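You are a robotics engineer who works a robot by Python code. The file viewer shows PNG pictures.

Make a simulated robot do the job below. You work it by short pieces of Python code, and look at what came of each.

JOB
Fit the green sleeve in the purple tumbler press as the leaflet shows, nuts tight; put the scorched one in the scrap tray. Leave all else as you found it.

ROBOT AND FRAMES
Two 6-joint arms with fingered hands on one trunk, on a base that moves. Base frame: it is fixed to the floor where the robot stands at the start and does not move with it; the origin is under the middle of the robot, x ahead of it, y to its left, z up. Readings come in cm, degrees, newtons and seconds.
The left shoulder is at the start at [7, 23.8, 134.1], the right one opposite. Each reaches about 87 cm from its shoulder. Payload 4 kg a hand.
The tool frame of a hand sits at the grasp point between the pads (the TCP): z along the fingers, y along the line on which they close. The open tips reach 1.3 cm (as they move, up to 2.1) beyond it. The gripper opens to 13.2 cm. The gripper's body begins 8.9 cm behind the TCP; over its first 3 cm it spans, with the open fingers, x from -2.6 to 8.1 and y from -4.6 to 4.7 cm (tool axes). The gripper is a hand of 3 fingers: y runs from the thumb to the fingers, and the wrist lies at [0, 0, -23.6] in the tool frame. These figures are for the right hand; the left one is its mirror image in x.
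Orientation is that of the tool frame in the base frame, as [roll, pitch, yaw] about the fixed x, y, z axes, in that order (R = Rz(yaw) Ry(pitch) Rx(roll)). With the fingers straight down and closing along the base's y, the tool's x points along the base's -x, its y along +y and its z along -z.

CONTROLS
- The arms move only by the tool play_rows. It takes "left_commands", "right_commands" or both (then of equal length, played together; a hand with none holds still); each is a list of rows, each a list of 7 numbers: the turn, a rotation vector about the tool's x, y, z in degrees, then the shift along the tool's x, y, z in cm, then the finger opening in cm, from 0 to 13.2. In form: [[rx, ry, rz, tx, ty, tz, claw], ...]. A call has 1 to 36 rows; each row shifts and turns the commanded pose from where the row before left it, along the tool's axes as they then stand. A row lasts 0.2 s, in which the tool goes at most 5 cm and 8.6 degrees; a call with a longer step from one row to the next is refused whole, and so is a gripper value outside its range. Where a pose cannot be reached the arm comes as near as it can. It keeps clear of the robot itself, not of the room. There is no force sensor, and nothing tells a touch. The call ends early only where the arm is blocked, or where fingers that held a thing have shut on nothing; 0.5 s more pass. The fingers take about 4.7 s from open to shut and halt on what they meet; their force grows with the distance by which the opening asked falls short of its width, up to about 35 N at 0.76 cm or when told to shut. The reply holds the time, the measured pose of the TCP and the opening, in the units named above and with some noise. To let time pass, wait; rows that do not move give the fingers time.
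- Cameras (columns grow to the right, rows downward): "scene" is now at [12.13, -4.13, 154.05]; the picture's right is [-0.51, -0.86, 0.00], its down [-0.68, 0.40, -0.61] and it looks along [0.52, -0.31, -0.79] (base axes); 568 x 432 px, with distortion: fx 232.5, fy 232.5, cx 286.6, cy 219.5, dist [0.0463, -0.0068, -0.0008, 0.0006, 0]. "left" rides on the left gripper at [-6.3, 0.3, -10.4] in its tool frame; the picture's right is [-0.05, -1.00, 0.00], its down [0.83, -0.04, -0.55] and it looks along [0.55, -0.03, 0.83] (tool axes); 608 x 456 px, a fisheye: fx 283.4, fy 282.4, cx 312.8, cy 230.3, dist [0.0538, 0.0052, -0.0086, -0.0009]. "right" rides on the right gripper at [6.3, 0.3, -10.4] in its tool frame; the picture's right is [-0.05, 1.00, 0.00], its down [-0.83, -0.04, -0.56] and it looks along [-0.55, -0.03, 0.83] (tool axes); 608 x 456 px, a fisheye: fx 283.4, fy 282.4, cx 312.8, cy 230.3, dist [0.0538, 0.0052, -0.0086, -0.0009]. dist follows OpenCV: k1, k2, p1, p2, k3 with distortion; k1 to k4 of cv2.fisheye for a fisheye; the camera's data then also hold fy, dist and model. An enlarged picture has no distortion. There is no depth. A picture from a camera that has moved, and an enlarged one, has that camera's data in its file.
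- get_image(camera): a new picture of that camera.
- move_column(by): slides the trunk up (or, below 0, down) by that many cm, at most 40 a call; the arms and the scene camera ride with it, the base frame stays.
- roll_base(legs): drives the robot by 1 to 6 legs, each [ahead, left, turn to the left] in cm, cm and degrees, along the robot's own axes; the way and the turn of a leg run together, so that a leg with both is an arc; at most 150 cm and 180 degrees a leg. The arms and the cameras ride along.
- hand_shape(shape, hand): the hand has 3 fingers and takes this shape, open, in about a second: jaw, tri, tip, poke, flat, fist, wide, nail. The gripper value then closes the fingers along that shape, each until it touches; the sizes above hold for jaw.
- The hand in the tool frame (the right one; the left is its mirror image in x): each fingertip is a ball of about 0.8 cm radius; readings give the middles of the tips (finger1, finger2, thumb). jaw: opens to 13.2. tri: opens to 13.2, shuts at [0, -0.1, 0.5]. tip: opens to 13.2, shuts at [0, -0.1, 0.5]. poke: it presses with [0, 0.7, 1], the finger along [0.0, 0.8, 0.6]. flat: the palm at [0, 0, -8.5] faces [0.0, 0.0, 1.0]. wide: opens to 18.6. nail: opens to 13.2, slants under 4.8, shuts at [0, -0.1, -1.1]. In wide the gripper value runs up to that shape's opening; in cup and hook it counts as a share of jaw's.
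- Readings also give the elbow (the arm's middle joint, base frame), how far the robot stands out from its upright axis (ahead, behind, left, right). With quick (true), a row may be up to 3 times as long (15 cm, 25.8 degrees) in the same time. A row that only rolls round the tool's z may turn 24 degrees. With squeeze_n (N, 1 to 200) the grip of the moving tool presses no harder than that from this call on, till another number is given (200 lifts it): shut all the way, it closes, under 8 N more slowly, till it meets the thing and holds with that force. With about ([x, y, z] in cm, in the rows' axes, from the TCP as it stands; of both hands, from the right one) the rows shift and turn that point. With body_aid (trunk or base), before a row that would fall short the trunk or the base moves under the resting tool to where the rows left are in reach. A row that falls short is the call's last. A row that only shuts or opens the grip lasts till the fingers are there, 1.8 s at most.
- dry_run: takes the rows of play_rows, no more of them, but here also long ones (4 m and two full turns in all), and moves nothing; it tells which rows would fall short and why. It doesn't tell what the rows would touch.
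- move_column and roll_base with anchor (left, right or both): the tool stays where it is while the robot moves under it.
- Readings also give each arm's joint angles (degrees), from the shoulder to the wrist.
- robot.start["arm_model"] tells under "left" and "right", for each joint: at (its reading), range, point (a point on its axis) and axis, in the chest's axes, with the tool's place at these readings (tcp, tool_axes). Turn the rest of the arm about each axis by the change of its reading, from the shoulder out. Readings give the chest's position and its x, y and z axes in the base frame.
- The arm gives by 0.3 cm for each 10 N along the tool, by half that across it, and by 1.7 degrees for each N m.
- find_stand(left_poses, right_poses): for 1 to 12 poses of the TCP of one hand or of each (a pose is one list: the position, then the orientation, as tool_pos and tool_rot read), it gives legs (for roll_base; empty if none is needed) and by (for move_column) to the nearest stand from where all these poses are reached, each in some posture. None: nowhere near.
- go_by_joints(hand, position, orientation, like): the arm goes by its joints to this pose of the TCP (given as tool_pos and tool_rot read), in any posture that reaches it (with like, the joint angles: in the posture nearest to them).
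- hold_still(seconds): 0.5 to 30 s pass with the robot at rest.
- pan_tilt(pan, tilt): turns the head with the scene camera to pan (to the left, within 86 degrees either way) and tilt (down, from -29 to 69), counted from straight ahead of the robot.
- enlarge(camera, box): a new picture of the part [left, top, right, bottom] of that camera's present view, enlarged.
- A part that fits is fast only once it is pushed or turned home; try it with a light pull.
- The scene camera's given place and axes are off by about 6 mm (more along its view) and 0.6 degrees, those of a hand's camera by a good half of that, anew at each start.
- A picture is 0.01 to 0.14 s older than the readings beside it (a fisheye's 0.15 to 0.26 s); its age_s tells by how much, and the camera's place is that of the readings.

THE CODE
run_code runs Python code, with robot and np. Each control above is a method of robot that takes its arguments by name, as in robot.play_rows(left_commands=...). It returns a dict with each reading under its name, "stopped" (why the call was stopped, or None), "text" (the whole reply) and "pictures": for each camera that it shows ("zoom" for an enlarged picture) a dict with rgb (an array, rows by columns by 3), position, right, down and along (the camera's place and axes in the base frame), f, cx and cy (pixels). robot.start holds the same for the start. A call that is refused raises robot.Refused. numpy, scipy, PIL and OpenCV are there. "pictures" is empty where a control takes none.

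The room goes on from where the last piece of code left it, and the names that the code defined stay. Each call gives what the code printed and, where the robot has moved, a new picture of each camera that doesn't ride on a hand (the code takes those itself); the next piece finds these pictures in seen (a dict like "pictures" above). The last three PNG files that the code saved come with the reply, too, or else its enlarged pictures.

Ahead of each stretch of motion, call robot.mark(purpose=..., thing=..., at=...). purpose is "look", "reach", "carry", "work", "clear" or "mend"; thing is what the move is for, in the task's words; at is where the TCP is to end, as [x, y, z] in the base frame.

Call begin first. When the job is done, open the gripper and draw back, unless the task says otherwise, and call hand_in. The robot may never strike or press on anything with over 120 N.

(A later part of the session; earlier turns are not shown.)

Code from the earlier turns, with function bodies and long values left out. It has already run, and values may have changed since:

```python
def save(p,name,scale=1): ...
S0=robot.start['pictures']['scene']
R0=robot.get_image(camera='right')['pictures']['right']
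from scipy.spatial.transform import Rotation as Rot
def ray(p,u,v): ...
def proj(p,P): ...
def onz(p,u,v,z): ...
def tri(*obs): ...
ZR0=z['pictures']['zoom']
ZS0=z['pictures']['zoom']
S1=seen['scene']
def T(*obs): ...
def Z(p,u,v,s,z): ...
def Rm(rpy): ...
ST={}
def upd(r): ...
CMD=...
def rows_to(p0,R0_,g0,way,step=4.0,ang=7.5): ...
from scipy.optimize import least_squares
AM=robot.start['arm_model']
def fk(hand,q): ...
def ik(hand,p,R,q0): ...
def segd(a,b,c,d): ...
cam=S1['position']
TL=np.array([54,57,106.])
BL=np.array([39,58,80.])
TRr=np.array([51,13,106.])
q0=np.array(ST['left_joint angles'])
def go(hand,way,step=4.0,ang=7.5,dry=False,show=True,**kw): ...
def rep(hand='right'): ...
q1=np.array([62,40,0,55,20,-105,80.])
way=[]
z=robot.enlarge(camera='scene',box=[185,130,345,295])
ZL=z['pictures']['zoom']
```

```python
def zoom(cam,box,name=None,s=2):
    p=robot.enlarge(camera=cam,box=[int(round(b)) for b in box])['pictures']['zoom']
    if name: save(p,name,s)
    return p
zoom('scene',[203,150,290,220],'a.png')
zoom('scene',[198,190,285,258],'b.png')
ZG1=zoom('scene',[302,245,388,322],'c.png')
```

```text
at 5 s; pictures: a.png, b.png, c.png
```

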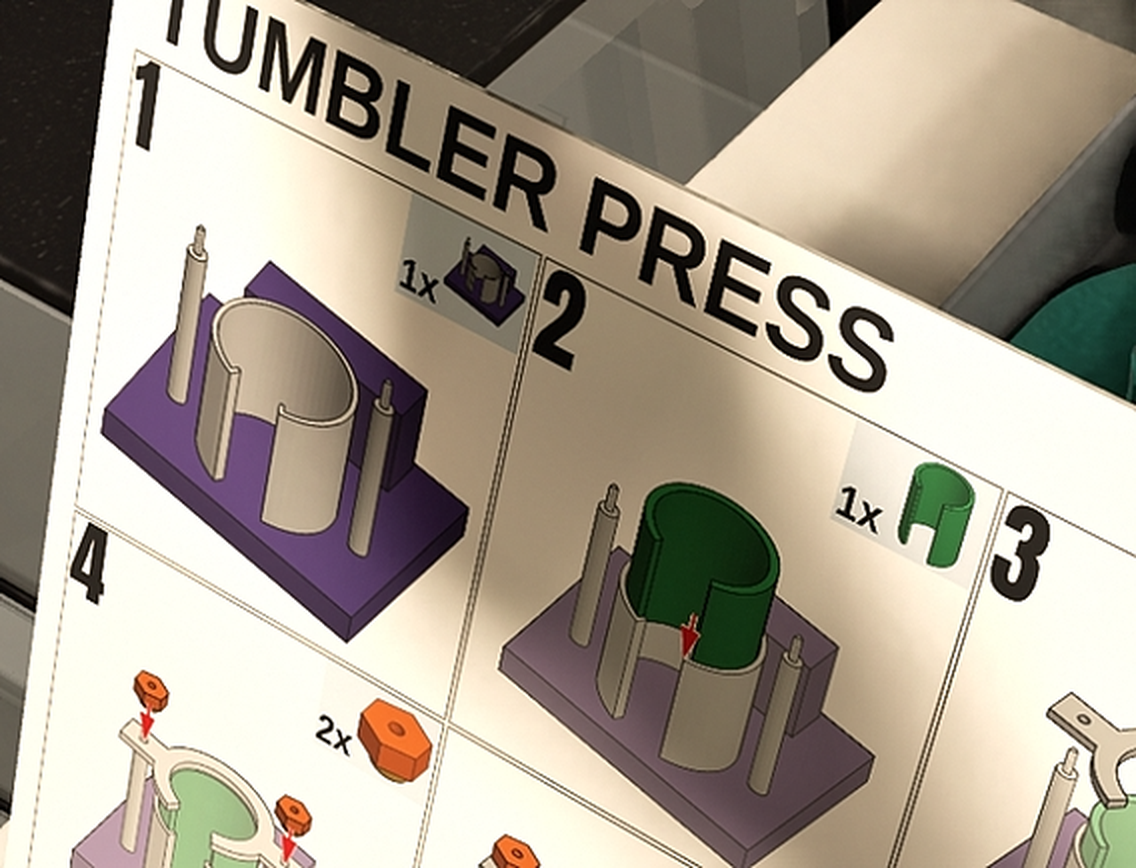

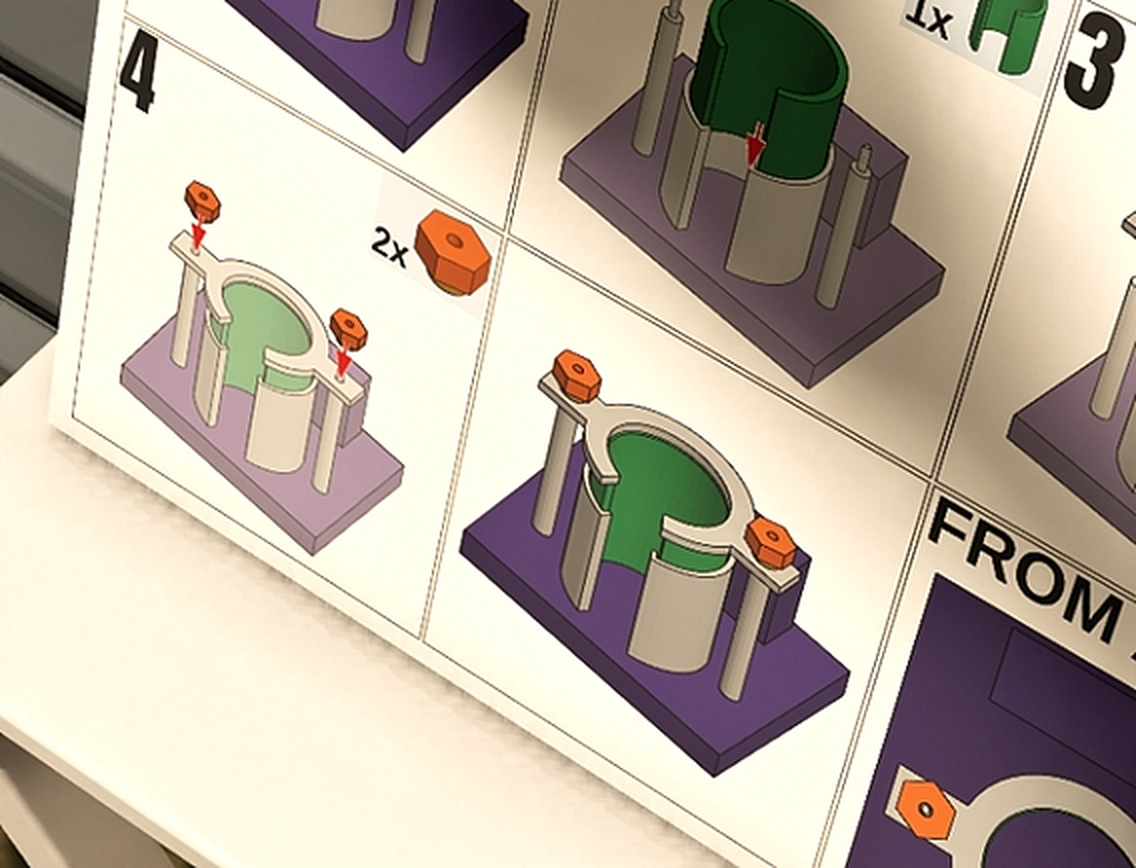

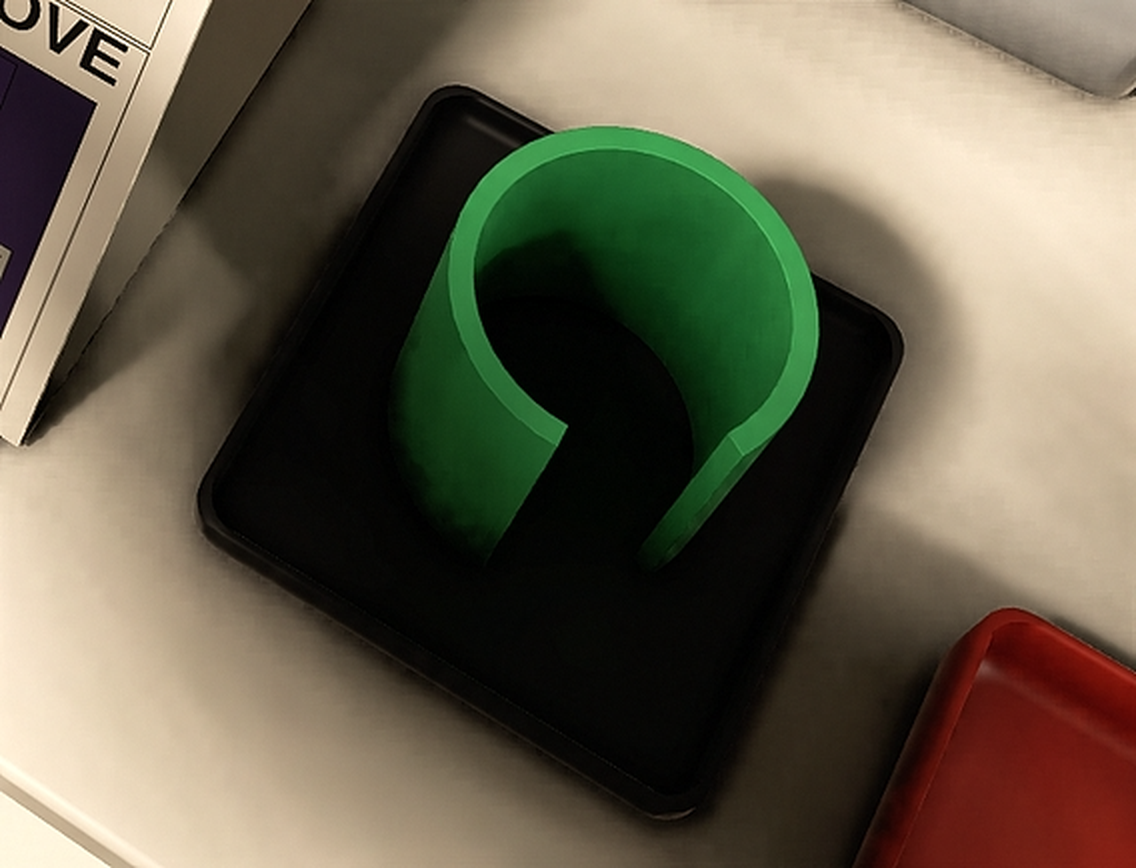

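```python
ZGR=zoom('right',[490,130,608,280],'a.png',1.5)
def az(p,pts,s):
    out=[]
    for u,v in pts:
        o,d=ray(p,u/s,v/s);out.append(np.degrees(np.arctan2(d[1],d[0])))
    return o[:2],np.array(out)
def isect(a,b):
    (o1,a1),(o2,a2)=a,b;d1=np.array([np.cos(np.radians(a1.mean())),np.sin(np.radians(a1.mean()))]);d2=np.array([np.cos(np.radians(a2.mean())),np.sin(np.radians(a2.mean()))])
    t=np.linalg.solve(np.c_[d1,-d2],o2-o1);return o1+t[0]*d1,a1,a2
print('jamb far',isect(az(R0,[(200,255),(30,405)],1.5),az(S0,[(1018,0),(840,303)],2)))
print('jamb corner',isect(az(R0,[(330,290),(255,440)],1.5),az(S0,[(912,0),(790,280)],2)))
print('casing end',isect(az(R0,[(345,410),(295,575)],1.5),az(S0,[(828,0),(737,285)],2)))
print('black tray',[Z(ZG1,u,v,2,81) for u,v in [(445,75),(915,330),(695,825),(188,510)]])
print('red tray',[Z(S1,u,v,2,83) for u,v in [(764,597),(884,664),(853,776),(722,694)]])
print('bin',[Z(S1,u,v,2,z) for u,v,z in [(792,506,80),(801,494,86),(836,410,86)]])
for z in (89,90,91): print('green',[Z(ZG1,u,v,2,z) for u,v in [(568,426),(556,446),(729,437),(745,456),(447,272),(818,320),(620,126)]])
def D(psi): return Rm([180,0,psi])
poses=[[59,-23.8,95,180,0,90],[58.3,-38.3,95,180,0,90],[58.7,-31,106,180,0,180],[42,0,91,180,0,180],[45,-5,106,180,0,180],[36,-18,92,180,0,180],[54,-6,82,180,0,135],[47,-30,82,180,0,90]]
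print(robot.find_stand(right_poses=poses)['text'])
```

```text
jamb far (array([ 32.25, -47.  ]), array([-67.19, -67.48]), array([-65.1 , -64.62]))
jamb corner (array([ 35.7 , -42.34]), array([-40.53, -39.03]), array([-58.32, -58.33]))
casing end (array([ 41.88, -42.72]), array([-26.72, -26.71]), array([-52.22, -52.52]))
black tray [array([52.34,  8.33, 81.  ]), array([51.55, -6.69, 81.  ]), array([35.57, -5.94, 81.  ]), array([36.38,  9.14, 81.  ])]
red tray [array([ 44.07, -10.25,  83.  ]), array([ 43.46, -26.63,  83.  ]), array([ 28.61, -25.37,  83.  ]), array([28.84, -9.12, 83.  ])]
bin [array([ 63.22, -10.43,  80.  ]), array([61.93, -9.95, 86.  ]), array([ 82.5 , -10.86,  86.  ])]
green [array([40.36,  1.23, 89.  ]), array([39.73,  1.3 , 89.  ]), array([42.11, -2.37, 89.  ]), array([41.85, -2.88, 89.  ]), array([42.65,  5.51, 89.  ]), array([46.2 , -3.29, 89.  ]), array([48.84,  3.14, 89.  ])]
green [array([39.92,  1.27, 90.  ]), array([39.3 ,  1.34, 90.  ]), array([41.65, -2.28, 90.  ]), array([41.39, -2.78, 90.  ]), array([42.17,  5.48, 90.  ]), array([45.67, -3.18, 90.  ]), array([48.26,  3.15, 90.  ])]
green [array([39.48,  1.31, 91.  ]), array([38.87,  1.38, 91.  ]), array([41.18, -2.18, 91.  ]), array([40.92, -2.68, 91.  ]), array([41.7 ,  5.46, 91.  ]), array([45.14, -3.07, 91.  ]), array([47.69,  3.16, 91.  ])]
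legs: None
by: None
at 5 s; pictures: scene, a.png
```

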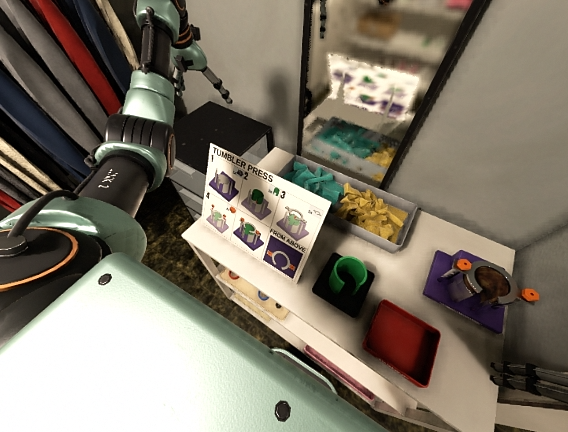

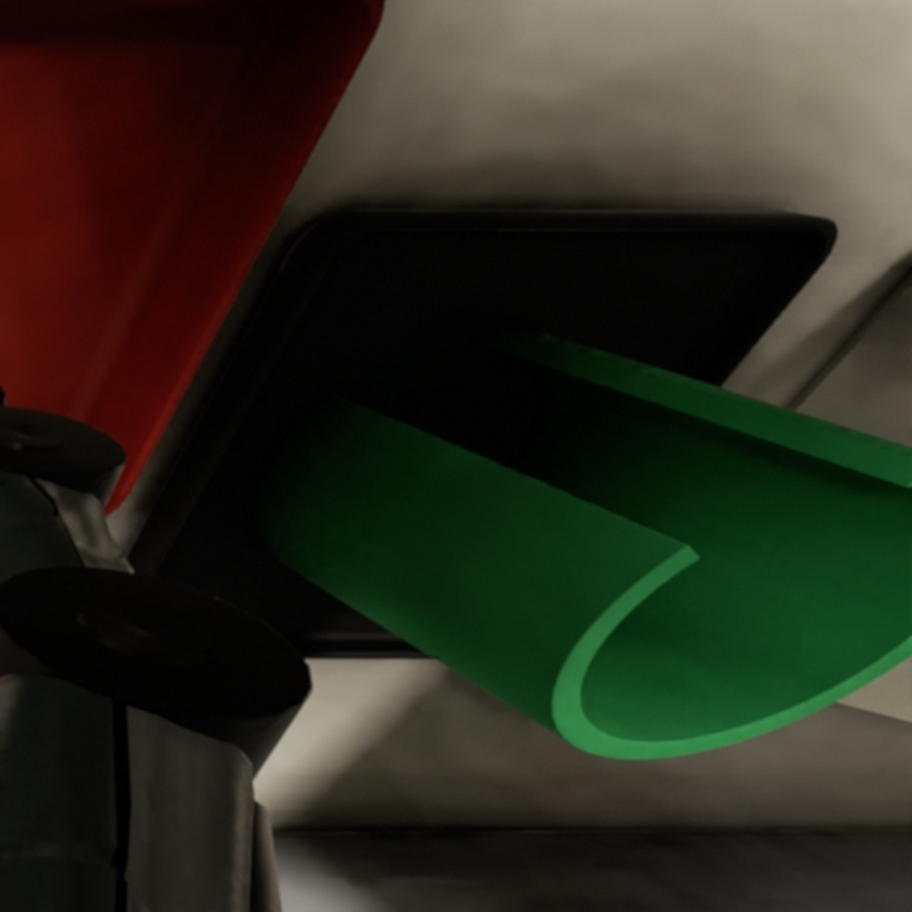

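```python
print(T((ZG1,729,437,2),(ZGR,699,556,1.5)),T((ZG1,745,456,2),(ZGR,688,545,1.5)))
PS={'nutL':([59,-23.8,95.2],90),'nutR':([58.3,-38.3,95.2],90),'nutRup':([58.3,-38.3,99],90),'slv':([58.7,-31,92.5],180),'slvUp':([58.7,-31,103],180),'grn':([43.5,1.2,91],205),'grnUp':([47,-5,98],195),'scrap':([36,-18,91],180),'ring':([56,-8,82],135),'nutT':([47.5,-30,82],90),'nutT2':([47.5,-20,82],90)}
for dx,dy,dz in [(0,0,0),(0,12,0),(0,16,0),(0,16,-3),(2,16,0)]:
    print('--',dx,dy,dz)
    for k,(p,psi) in PS.items():
        q,e=ik('right',np.array(p)-[dx,dy,dz],D(psi),[30,10,0,70,0,-100,0])
        print(k,q.round(0),round(e,2),'elbow',(fk('right',q)[2][3]+[dx,dy,dz]).round(0))
```

```text
(array([41.41, -2.23, 90.55]), [0.02, 0.02]) (array([41.1 , -2.72, 90.57]), [0.02, 0.02])
-- 0 0 0
nutL [  37.    0.    0.   75.    0. -111.   -0.] 0.0 elbow [ 29. -24. 110.]
nutR [  37.   19.    0.   70.   16. -108.   -7.] 0.0 elbow [ 28. -34. 112.]
nutRup [  39.   20.    0.   73.   16. -113.   -6.] 0.0 elbow [ 28. -34. 113.]
slv [  35.    9.    0.   71.    8. -106.  -93.] 0.0 elbow [ 28. -29. 110.]
slvUp [  42.   11.    0.   75.   10. -115.  -93.] 3.01 elbow [ 30. -30. 113.]
grn [  18.  -23.    0.   86.  -11. -110. -110.] 9.66 elbow [ 19. -11. 107.]
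grnUp [  22.  -23.    0.   94.  -17. -115. -104.] 6.26 elbow [ 21. -11. 108.]
scrap [  -6.  -19.    0.  123.  -21. -115. -102.] 0.1 elbow [  7. -13. 104.]
ring [ 31. -18.   0.  57. -15. -89. -35.] 0.0 elbow [ 25. -14. 109.]
nutT [ 11.  10.   0.  88.  10. -99.  -0.] 0.0 elbow [ 16. -29. 104.]
nutT2 [  11.   -6.    0.   89.   -6. -100.    0.] 0.0 elbow [ 16. -20. 103.]
-- 0 12 0
nutL [  38.   15.    0.   70.   13. -108.   -6.] 0.0 elbow [ 28. -20. 112.]
nutR [  44.   30.    0.   52.   21. -100.  -18.] 0.0 elbow [ 29. -27. 116.]
nutRup [  46.   31.    0.   56.   22. -105.  -17.] 0.0 elbow [ 29. -28. 117.]
slv [  39.   23.    0.   60.   18. -101. -101.] 0.0 elbow [ 28. -24. 113.]
slvUp [  45.   25.    0.   69.   19. -115. -100.] 0.21 elbow [ 30. -25. 116.]
grn [   8.  -23.    0.  104.  -22. -113. -120.] 1.88 elbow [ 14.   1. 105.]
grnUp [  13.  -22.    0.  109.  -28. -115. -115.] 3.84 elbow [ 16.   0. 106.]
scrap [  -6.   22.    0.  123.   24. -114.  -77.] 0.0 elbow [  7. -23. 104.]
ring [ 27.  -4.   0.  65.  -4. -93. -43.] 0.0 elbow [ 24.  -9. 107.]
nutT [ 12.  27.   0.  79.  26. -93.  -5.] 0.0 elbow [ 16. -26. 107.]
nutT2 [ 11.  13.   0.  87.  13. -98.  -1.] 0.0 elbow [ 16. -19. 104.]
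-- 0 16 0
nutL [  39.   20.    0.   66.   16. -106.   -8.] 0.0 elbow [ 28. -19. 113.]
nutR [ 50.  32.   0.  41.  20. -95. -24.] 0.0 elbow [ 30. -25. 119.]
nutRup [  51.   33.    0.   46.   21. -101.  -23.] 0.0 elbow [ 30. -25. 119.]
slv [  42.   26.    0.   53.   19.  -98. -105.] 0.0 elbow [ 28. -22. 115.]
slvUp [  47.   29.    0.   63.   21. -113. -103.] 0.0 elbow [ 30. -23. 117.]
grn [   7.  -20.    0.  108.  -22. -113. -122.] 0.0 elbow [ 14.   4. 105.]
grnUp [  13.  -11.    0.  110.  -15. -115. -111.] 4.97 elbow [ 17.  -1. 104.]
scrap [  -8.   35.    0.  121.   36. -107.  -72.] 0.0 elbow [  6. -26. 108.]
ring [ 27.   0.   0.  66.   0. -93. -45.] 0.0 elbow [ 24.  -8. 107.]
nutT [ 14.  31.   0.  74.  30. -90.  -8.] 0.0 elbow [ 16. -24. 108.]
nutT2 [ 11.  19.   0.  85.  19. -96.  -2.] 0.0 elbow [ 16. -18. 105.]
-- 0 16 -3
nutL [  41.   20.    0.   69.   17. -111.   -8.] 0.0 elbow [ 29. -19. 110.]
nutR [  50.   33.    0.   45.   21. -100.  -23.] 0.0 elbow [ 30. -25. 116.]
nutRup [  52.   34.    0.   49.   21. -105.  -22.] 0.0 elbow [ 30. -25. 117.]
slv [  43.   27.    0.   57.   20. -102. -105.] 0.0 elbow [ 29. -22. 112.]
slvUp [  50.   29.    0.   63.   21. -115. -104.] 0.58 elbow [ 30. -23. 115.]
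grn [   7.  -23.    0.  111.  -26. -115. -124.] 1.08 elbow [ 14.   5. 102.]
grnUp [  12.  -20.    0.  115.  -29. -115. -117.] 6.65 elbow [ 16.   3. 102.]
scrap [  -7.   38.    0.  124.   41. -110.  -68.] 0.0 elbow [  7. -28. 106.]
ring [ 27.   0.   0.  71.   1. -98. -45.] 0.0 elbow [ 24.  -8. 104.]
nutT [ 14.  33.   0.  79.  32. -94.  -6.] 0.0 elbow [ 16. -25. 106.]
nutT2 [  12.   20.    0.   89.   20. -101.   -0.] 0.0 elbow [ 16. -19. 102.]
-- 2 16 0
nutL [  35.   21.    0.   73.   19. -109.   -7.] 0.0 elbow [ 29. -19. 111.]
nutR [ 43.  34.   0.  50.  25. -98. -21.] 0.0 elbow [ 29. -26. 117.]
nutRup [  45.   36.    0.   55.   25. -104.  -20.] 0.0 elbow [ 29. -26. 118.]
slv [  37.   28.    0.   61.   23. -100. -103.] 0.0 elbow [ 28. -23. 113.]
slvUp [  42.   31.    0.   70.   25. -115. -101.] 0.0 elbow [ 30. -24. 116.]
grn [   3.  -22.    0.  112.  -24. -113. -124.] 0.0 elbow [ 14.   5. 105.]
grnUp [   8.  -16.    0.  115.  -22. -115. -115.] 5.16 elbow [ 16.   1. 104.]
scrap [ -13.   39.    0.  124.   39. -104.  -69.] 0.0 elbow [  6. -28. 109.]
ring [ 23.   0.   0.  72.   1. -95. -45.] 0.0 elbow [ 24.  -8. 106.]
nutT [  9.  33.   0.  79.  33. -90.  -6.] 0.0 elbow [ 16. -25. 108.]
nutT2 [  7.  20.   0.  89.  20. -97.  -0.] 0.0 elbow [ 16. -19. 105.]
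at 5 s; pictures: none, as the robot has not moved
```

```python
L1=robot.get_image(camera='left')['pictures']['left']; save(L1,'a.png',1.5)
S2=robot.get_image(camera='scene')['pictures']['scene']; save(S2,'b.png',2)
print([Z(S2,u,v,2,0) for u,v in [(340,355),(230,415)]])
```

```text
[array([ 92.36, 173.53,   0.  ]), array([ 45.08, 185.85,   0.  ])]
at 5 s; pictures: a.png, b.png
```

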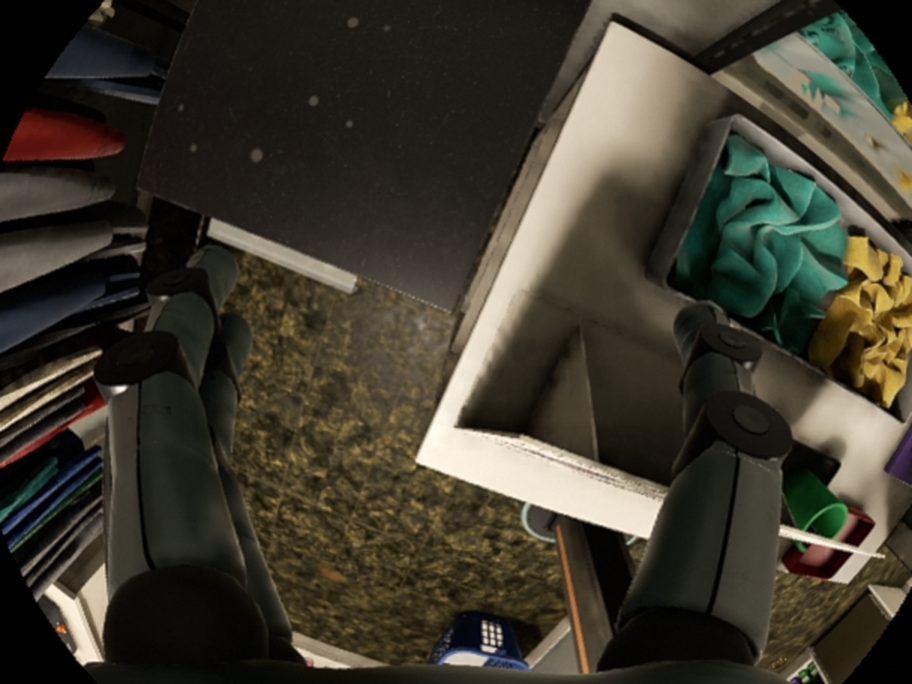

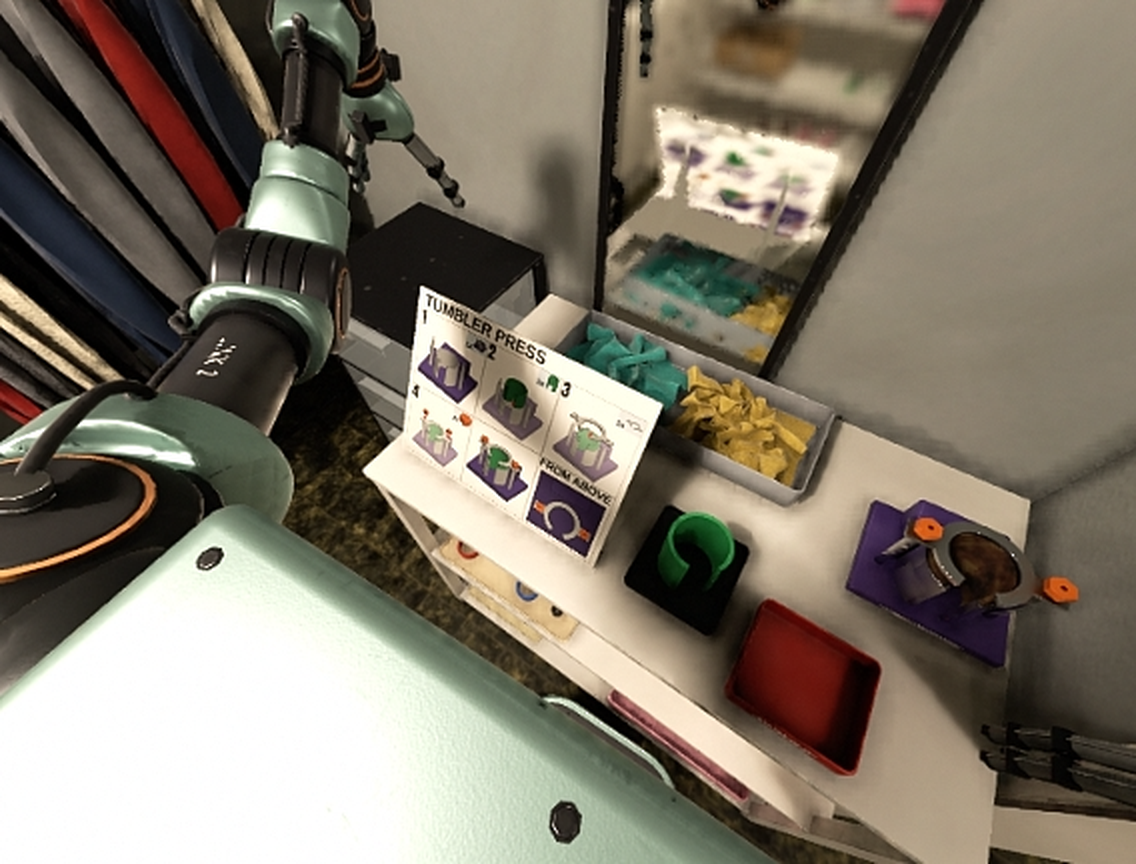

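```python
print('red cloth',T((S1,272,300,2),(L1,122,143,1.5)))
X,_=T((S1,272,300,2),(L1,122,143,1.5))
if X[1]>100:
    robot.mark(purpose='reach',thing='left nut of the tumbler press',at=[33.6,-19.9,104.8])
    upd(robot.roll_base(legs=[[0,16,0]])); print(ST['stopped'])
    upd(robot.move_column(by=4))
    r=upd(robot.pan_tilt(pan=-35,tilt=50)); print(r['text'])
```

```text
red cloth (array([ 59.97, 121.48,  72.89]), [0.87, 0.87])
None
t: 10.3
left_tool_pos: [61.13, 76.67, 120.16]
left_tool_rot: [176.5, 15.7, -164.7]
left_opening: 13.2
left_shape: jaw
left_fingertips: [[-1.23, 7.4, 0.51], [1.15, 7.46, 0.49], [0.02, -7.54, 0.47]]
left_joint angles: [61.2, 40.4, 0.0, 56.0, 20.8, -105.2, 80.4]
left_elbow: [29.74, 60.65, 128.74]
right_tool_pos: [33.71, -19.69, 104.68]
right_tool_rot: [-180.0, -0.1, 179.9]
right_opening: 13.19
right_shape: jaw
right_fingertips: [[1.22, 7.4, 0.55], [-1.25, 7.37, 0.53], [0.05, -7.49, 0.39]]
right_joint angles: [-12.8, 73.8, 0.0, 133.5, 69.6, -91.5, -48.6]
right_elbow: [8.05, -38.66, 128.56]
trunk travel left (down, up): [-82.6, 11.4]
robot x, y, heading: [-0.14, 15.63, 0.0]
stands out: [66.4, 23.5, 69.3, 62.3]
chest position: [0.35, 15.99, 138.17]
chest axes: [[1.0, 0.0, -0.0023], [0.0, 1.0, -0.0001], [0.0023, 0.0001, 1.0]]
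head pan, tilt: [-35.0, 49.9]
at 10 s; pictures: scene
```

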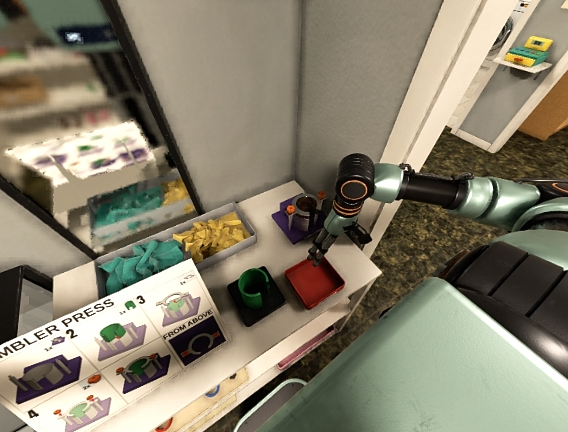

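```python
CMD['right']=[np.array(ST['right_tool_pos'],float),D(180),13.2]
S3=seen['scene']
def hexfit(p,pts,s,z):
    P=np.array([Z(p,u,v,s,z) for u,v in pts])[:,:2];c=P.mean(0);d=P-c
    a=np.angle(np.exp(6j*np.arctan2(d[:,1],d[:,0])).mean())/6
    return c,np.linalg.norm(d,axis=1),np.degrees(a)
print(hexfit(ZS0,[(321,301),(378,302),(409,343),(377,379),(313,378),(291,337)],2,94.8))
print(hexfit(ZS0,[(789,119),(845,120),(873,156),(846,190),(788,190),(761,153)],2,94.8))
def zat(cam,P,half,name=None,s=1.5,pic=None):
    if pic is None:
        r=upd(robot.get_image(camera=cam));pic=r['pictures'][cam]
    u,v=proj(pic,P)[0];H,W=pic['rgb'].shape[:2]
    u=np.clip(u,half,W-half);v=np.clip(v,half,H-half)
    r=robot.enlarge(camera=cam,box=[int(round(b)) for b in (u-half,v-half,u+half,v+half)]);upd(r)
    z=r['pictures']['zoom'];z['tp']=np.array(ST['right_tool_pos']);z['tr']=np.array(ST['right_tool_rot'])
    if name: save(z,name,s)
    return z
r=robot.get_image(camera='right');print(r['text']);R1=r['pictures']['right'];save(R1,'a.png',1.5)
ZR1=zat('right',[57,-31,90],85,'b.png',pic=R1)
ZS3=zat('scene',[58,-31,89],36,'c.png',s=2)
```

```text
(array([ 59.25, -23.61]), array([1.61, 1.54, 1.65, 1.61, 1.59, 1.55]), np.float64(-1.6703249289970787))
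(array([ 58.61, -38.24]), array([1.59, 1.61, 1.59, 1.57, 1.63, 1.59]), np.float64(-2.6753085508619208))
taken
at 10 s; pictures: a.png, b.png, c.png
```

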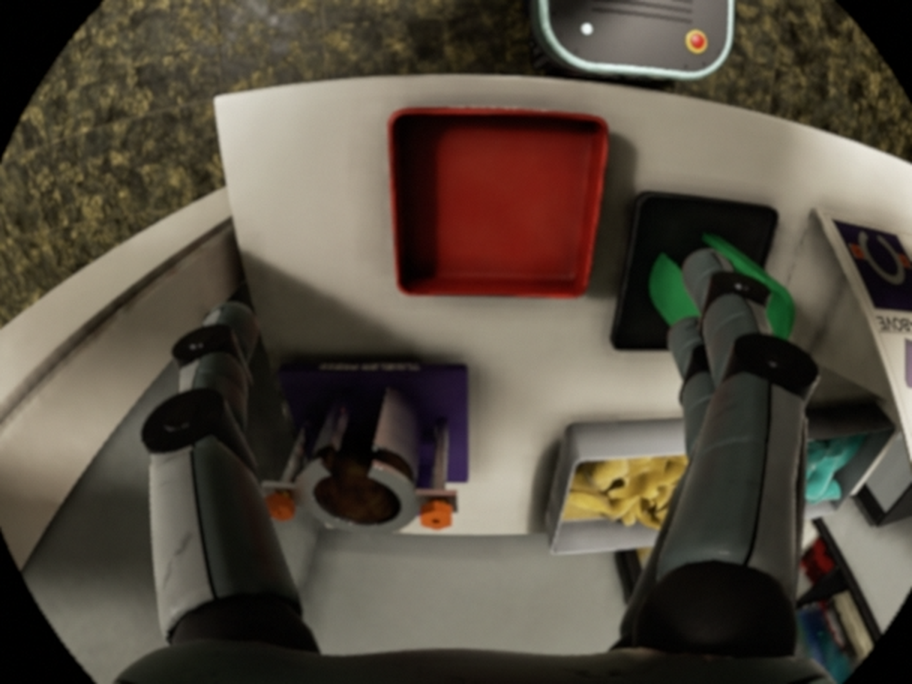

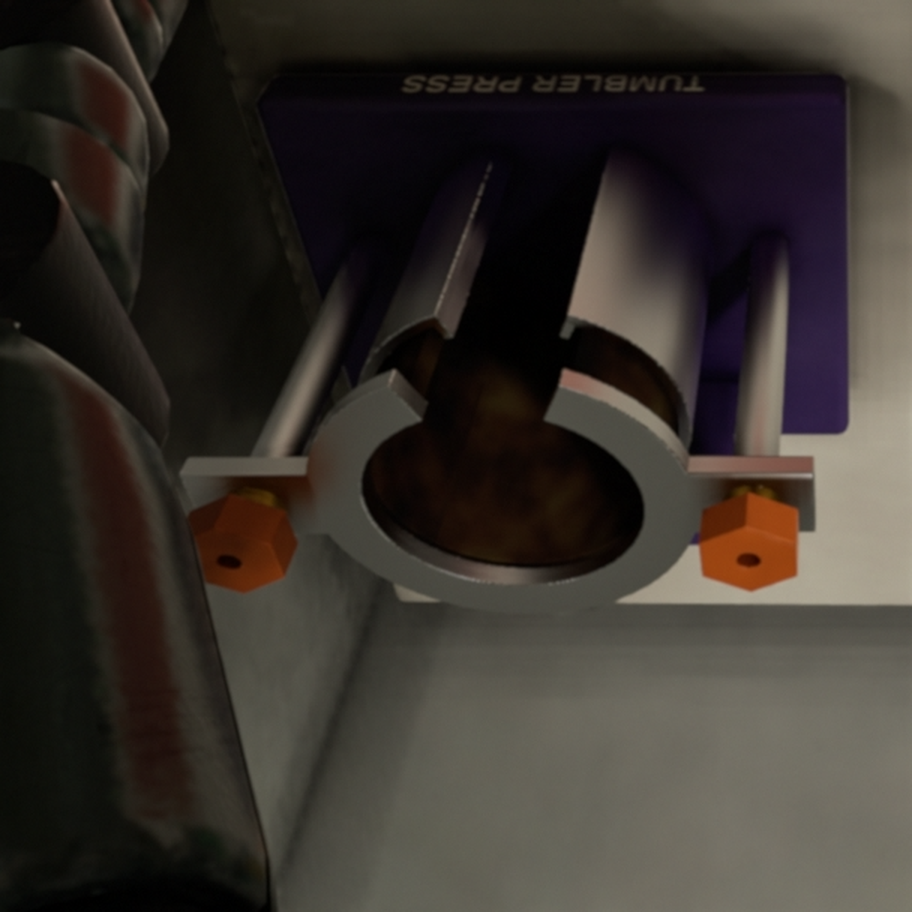

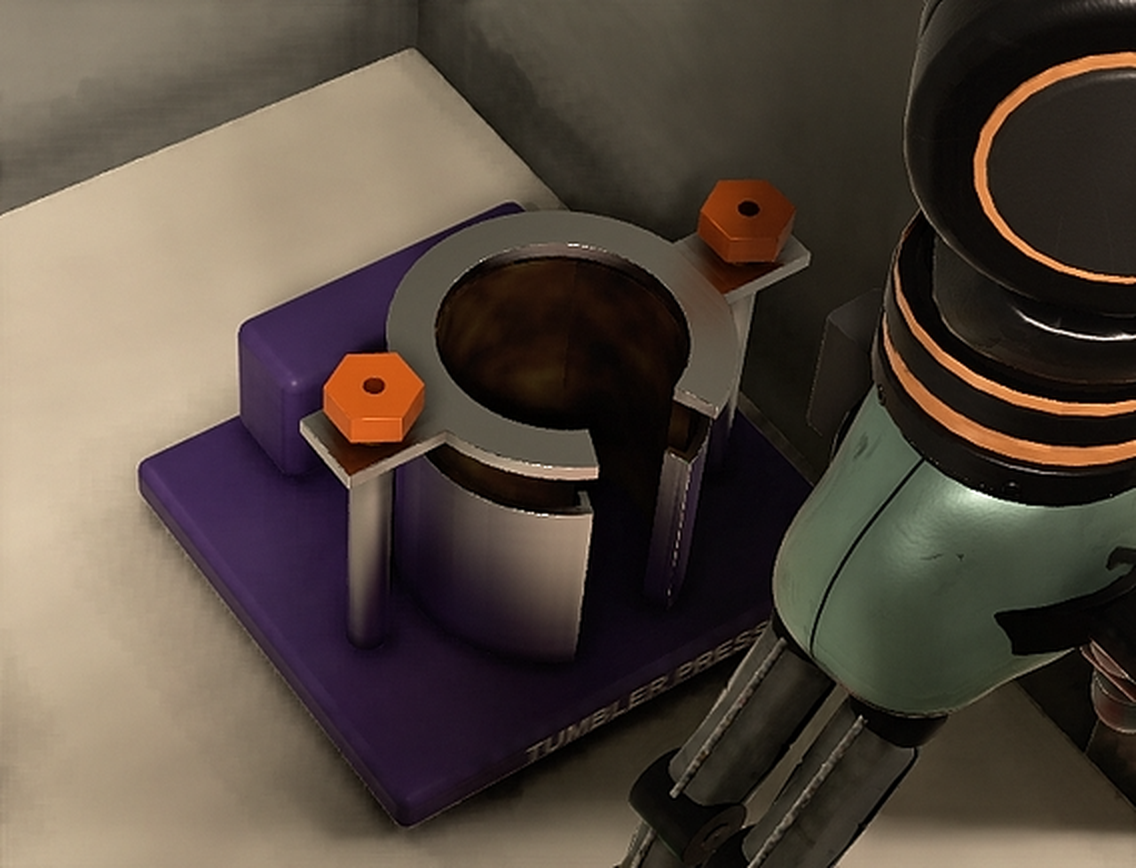

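```python
print('nutL',T((ZR1,749,559,1.5),(ZR0,716,655,1.5)),T((ZR1,749,559,1.5),(ZS3,373,385,2)))
print('nutR',T((ZR1,228,561,1.5),(ZR0,172,657,1.5)),T((ZR1,228,561,1.5),(ZS3,748,208,2)))
way=[([50,-22.5,100.5],D(130),9.5),([58,-23.7,99.5],D(50),6),([59,-23.8,98.5],D(-62.5),4.4)]
go('right',way,dry=True,ang=8.3)
```

```text
nutL (array([ 58.68, -23.82,  94.84]), [0.05, 0.05]) (array([ 59.72, -24.02,  94.17]), [0.09, 0.09])
nutR (array([ 57.83, -38.2 ,  94.94]), [0.05, 0.05]) (array([ 59.44, -39.18,  93.81]), [0.01, 0.01])
31 rows: right hand would fall short: row 4, 6, 9 (row 4: joint 5 at its end (1 is at the shoulder); short by 1.3 cm and 4.0 degrees; another posture of the arm reaches the last pose; with body_aid the robot looks for a place from which the rows are in reach)
right fingertips at the last pose, as now bent (base frame): [[52.8, -28.4, 98.1], [51.7, -26.3, 98.1], [65.5, -20.5, 98.2]]
at 10 s; pictures: scene
```

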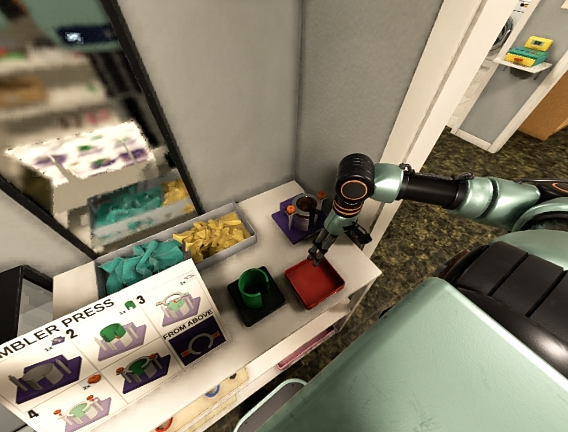

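```python
print('j5 at z=100'); 
for x in (36,42,48,54,59):
    print(x,[ (lambda q,e:(int(q[5]),round(e,1)))(*ik('right',np.array([x,y,100.]),D(120),[20,20,0,90,20,-100,0])) for y in (0,-8,-16,-24,-31,-38)])
def DT(psi,tilt): return Rot.from_euler('y',-tilt,degrees=True)*D(psi)
def chk(way,step=4.0,ang=8.3,start=None):
    st=start or CMD['right']
    rows=rows_to(*st,way,step,ang);p,R,_=st;q=np.array(ST['right_joint angles']);Q=[];E=[]
    for r_ in rows:
        p=p+R.apply(r_[3:6]);R=R*Rot.from_rotvec(np.radians(r_[:3]));q,e=ik('right',p,R,q);Q.append(q);E.append(e)
    Q=np.array(Q);print(len(rows),'rows; min',Q.min(0).round(),'max',Q.max(0).round(),'err',round(max(E),2))
way=[([46,-23,101.5],DT(140,8),10.5),([56,-24,100],D(100),8)]
chk(way)
```

```text
j5 at z=100
36 [(-114, np.float64(3.4)), (-114, np.float64(4.4)), (-114, np.float64(0.4)), (-92, np.float64(0.0)), (-66, np.float64(0.8)), (-66, np.float64(1.7))]
42 [(-114, np.float64(2.6)), (-114, np.float64(4.6)), (-114, np.float64(1.8)), (-109, np.float64(0.0)), (-98, np.float64(0.0)), (-92, np.float64(0.0))]
48 [(-114, np.float64(2.3)), (-114, np.float64(3.5)), (-114, np.float64(2.1)), (-113, np.float64(0.0)), (-107, np.float64(0.0)), (-102, np.float64(0.0))]
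54 [(-114, np.float64(0.8)), (-114, np.float64(1.4)), (-114, np.float64(0.6)), (-112, np.float64(0.0)), (-107, np.float64(0.0)), (-102, np.float64(0.0))]
59 [(-111, np.float64(0.0)), (-112, np.float64(0.0)), (-110, np.float64(0.0)), (-107, np.float64(0.0)), (-102, np.float64(0.0)), (-94, np.float64(0.0))]
10 rows; min [  -7.   23.    0.   76.   20. -112.  -48.] max [  33.   61.    0.  128.   62. -101.  -16.] err 0.0
at 10 s; pictures: none, as the robot has not moved
```

```python
robot.mark(purpose='reach',thing='left nut',at=[58.8,-23.8,95.2])
go('right',way,ang=8.3)
def snap(name=None,s=1.5):
    r=upd(robot.get_image(camera='right'));p=r['pictures']['right'];p['tp']=np.array(ST['right_tool_pos']);p['tr']=np.array(ST['right_tool_rot'])
    if name: save(p,name,s)
    return p
R2=snap('a.png'); ZR2=zat('right',[58.5,-30,93],130,'b.png',pic=R2)
print(ST['right_fingertips'])
```

```text
t 13.4 right [55.82, -24.14, 100.11] [-179.8, 0.0, 100.0] open 7.86 | err [-0.18 -0.14  0.11] [-0.03  0.2  -0.  ] q [32.5, 23.3, 0.0, 78.3, 21.1, -111.7, -15.0]
[[1.18, 4.79, 0.51], [-1.2, 4.76, 0.48], [0.04, -4.86, 0.44]]
at 13 s; pictures: scene, a.png, b.png
```

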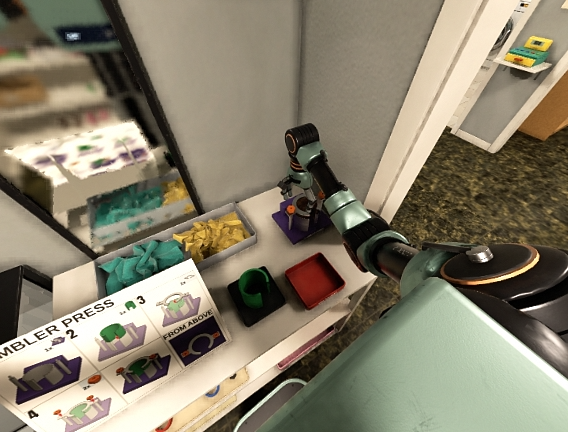

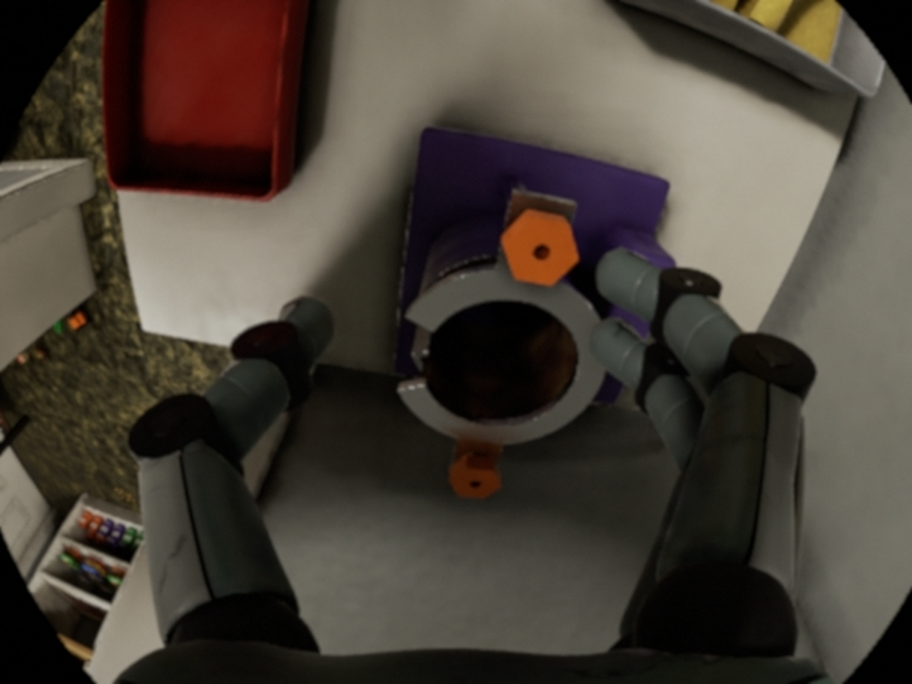

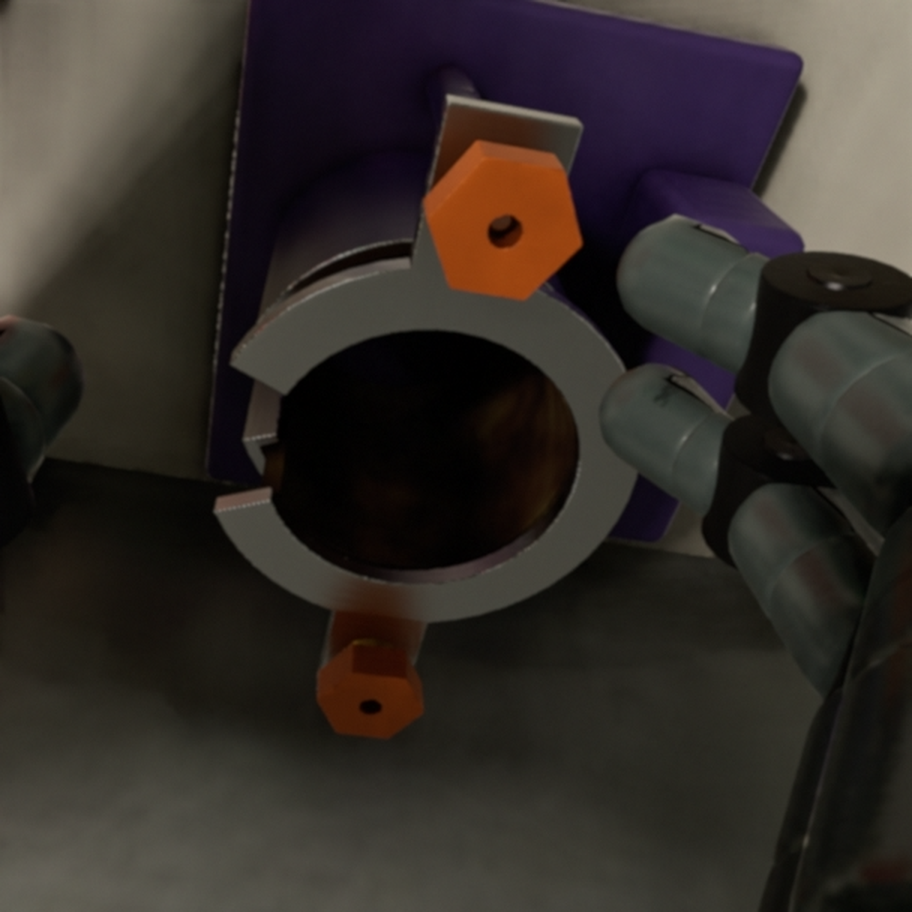

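```python
go('right',[([58.3,-23.8,99],D(20),6)],ang=8.3)
R3=snap(); ZR3=zat('right',[58.5,-29,93],150,'a.png',pic=R3)
go('right',[([59,-23.7,98],D(-62.5),4.4)],ang=8.3)
R4=snap('b.png'); ZR4=zat('right',[58.5,-29,93],170,'c.png',pic=R4)
print(ST['right_fingertips'])
```

```text
t 16.6 right [57.94, -23.98, 99.03] [179.9, 0.0, 19.9] open 6.06 | err [-0.36 -0.18  0.03] [-0.09 -0.03 -0.1 ] q [36.4, 20.9, 0.0, 70.7, 17.6, -108.0, 62.9]
t 19.0 right [58.81, -23.79, 98.08] [179.9, 0.2, -62.6] open 4.38 | err [-0.19 -0.09  0.08] [ 0.13  0.18 -0.1 ] q [37.6, 20.0, 0.0, 67.2, 16.5, -105.9, 144.6]
[[1.22, 3.06, 0.48], [-1.18, 3.01, 0.55], [0.07, -3.12, 0.39]]
at 19 s; pictures: scene, a.png, b.png, c.png
```

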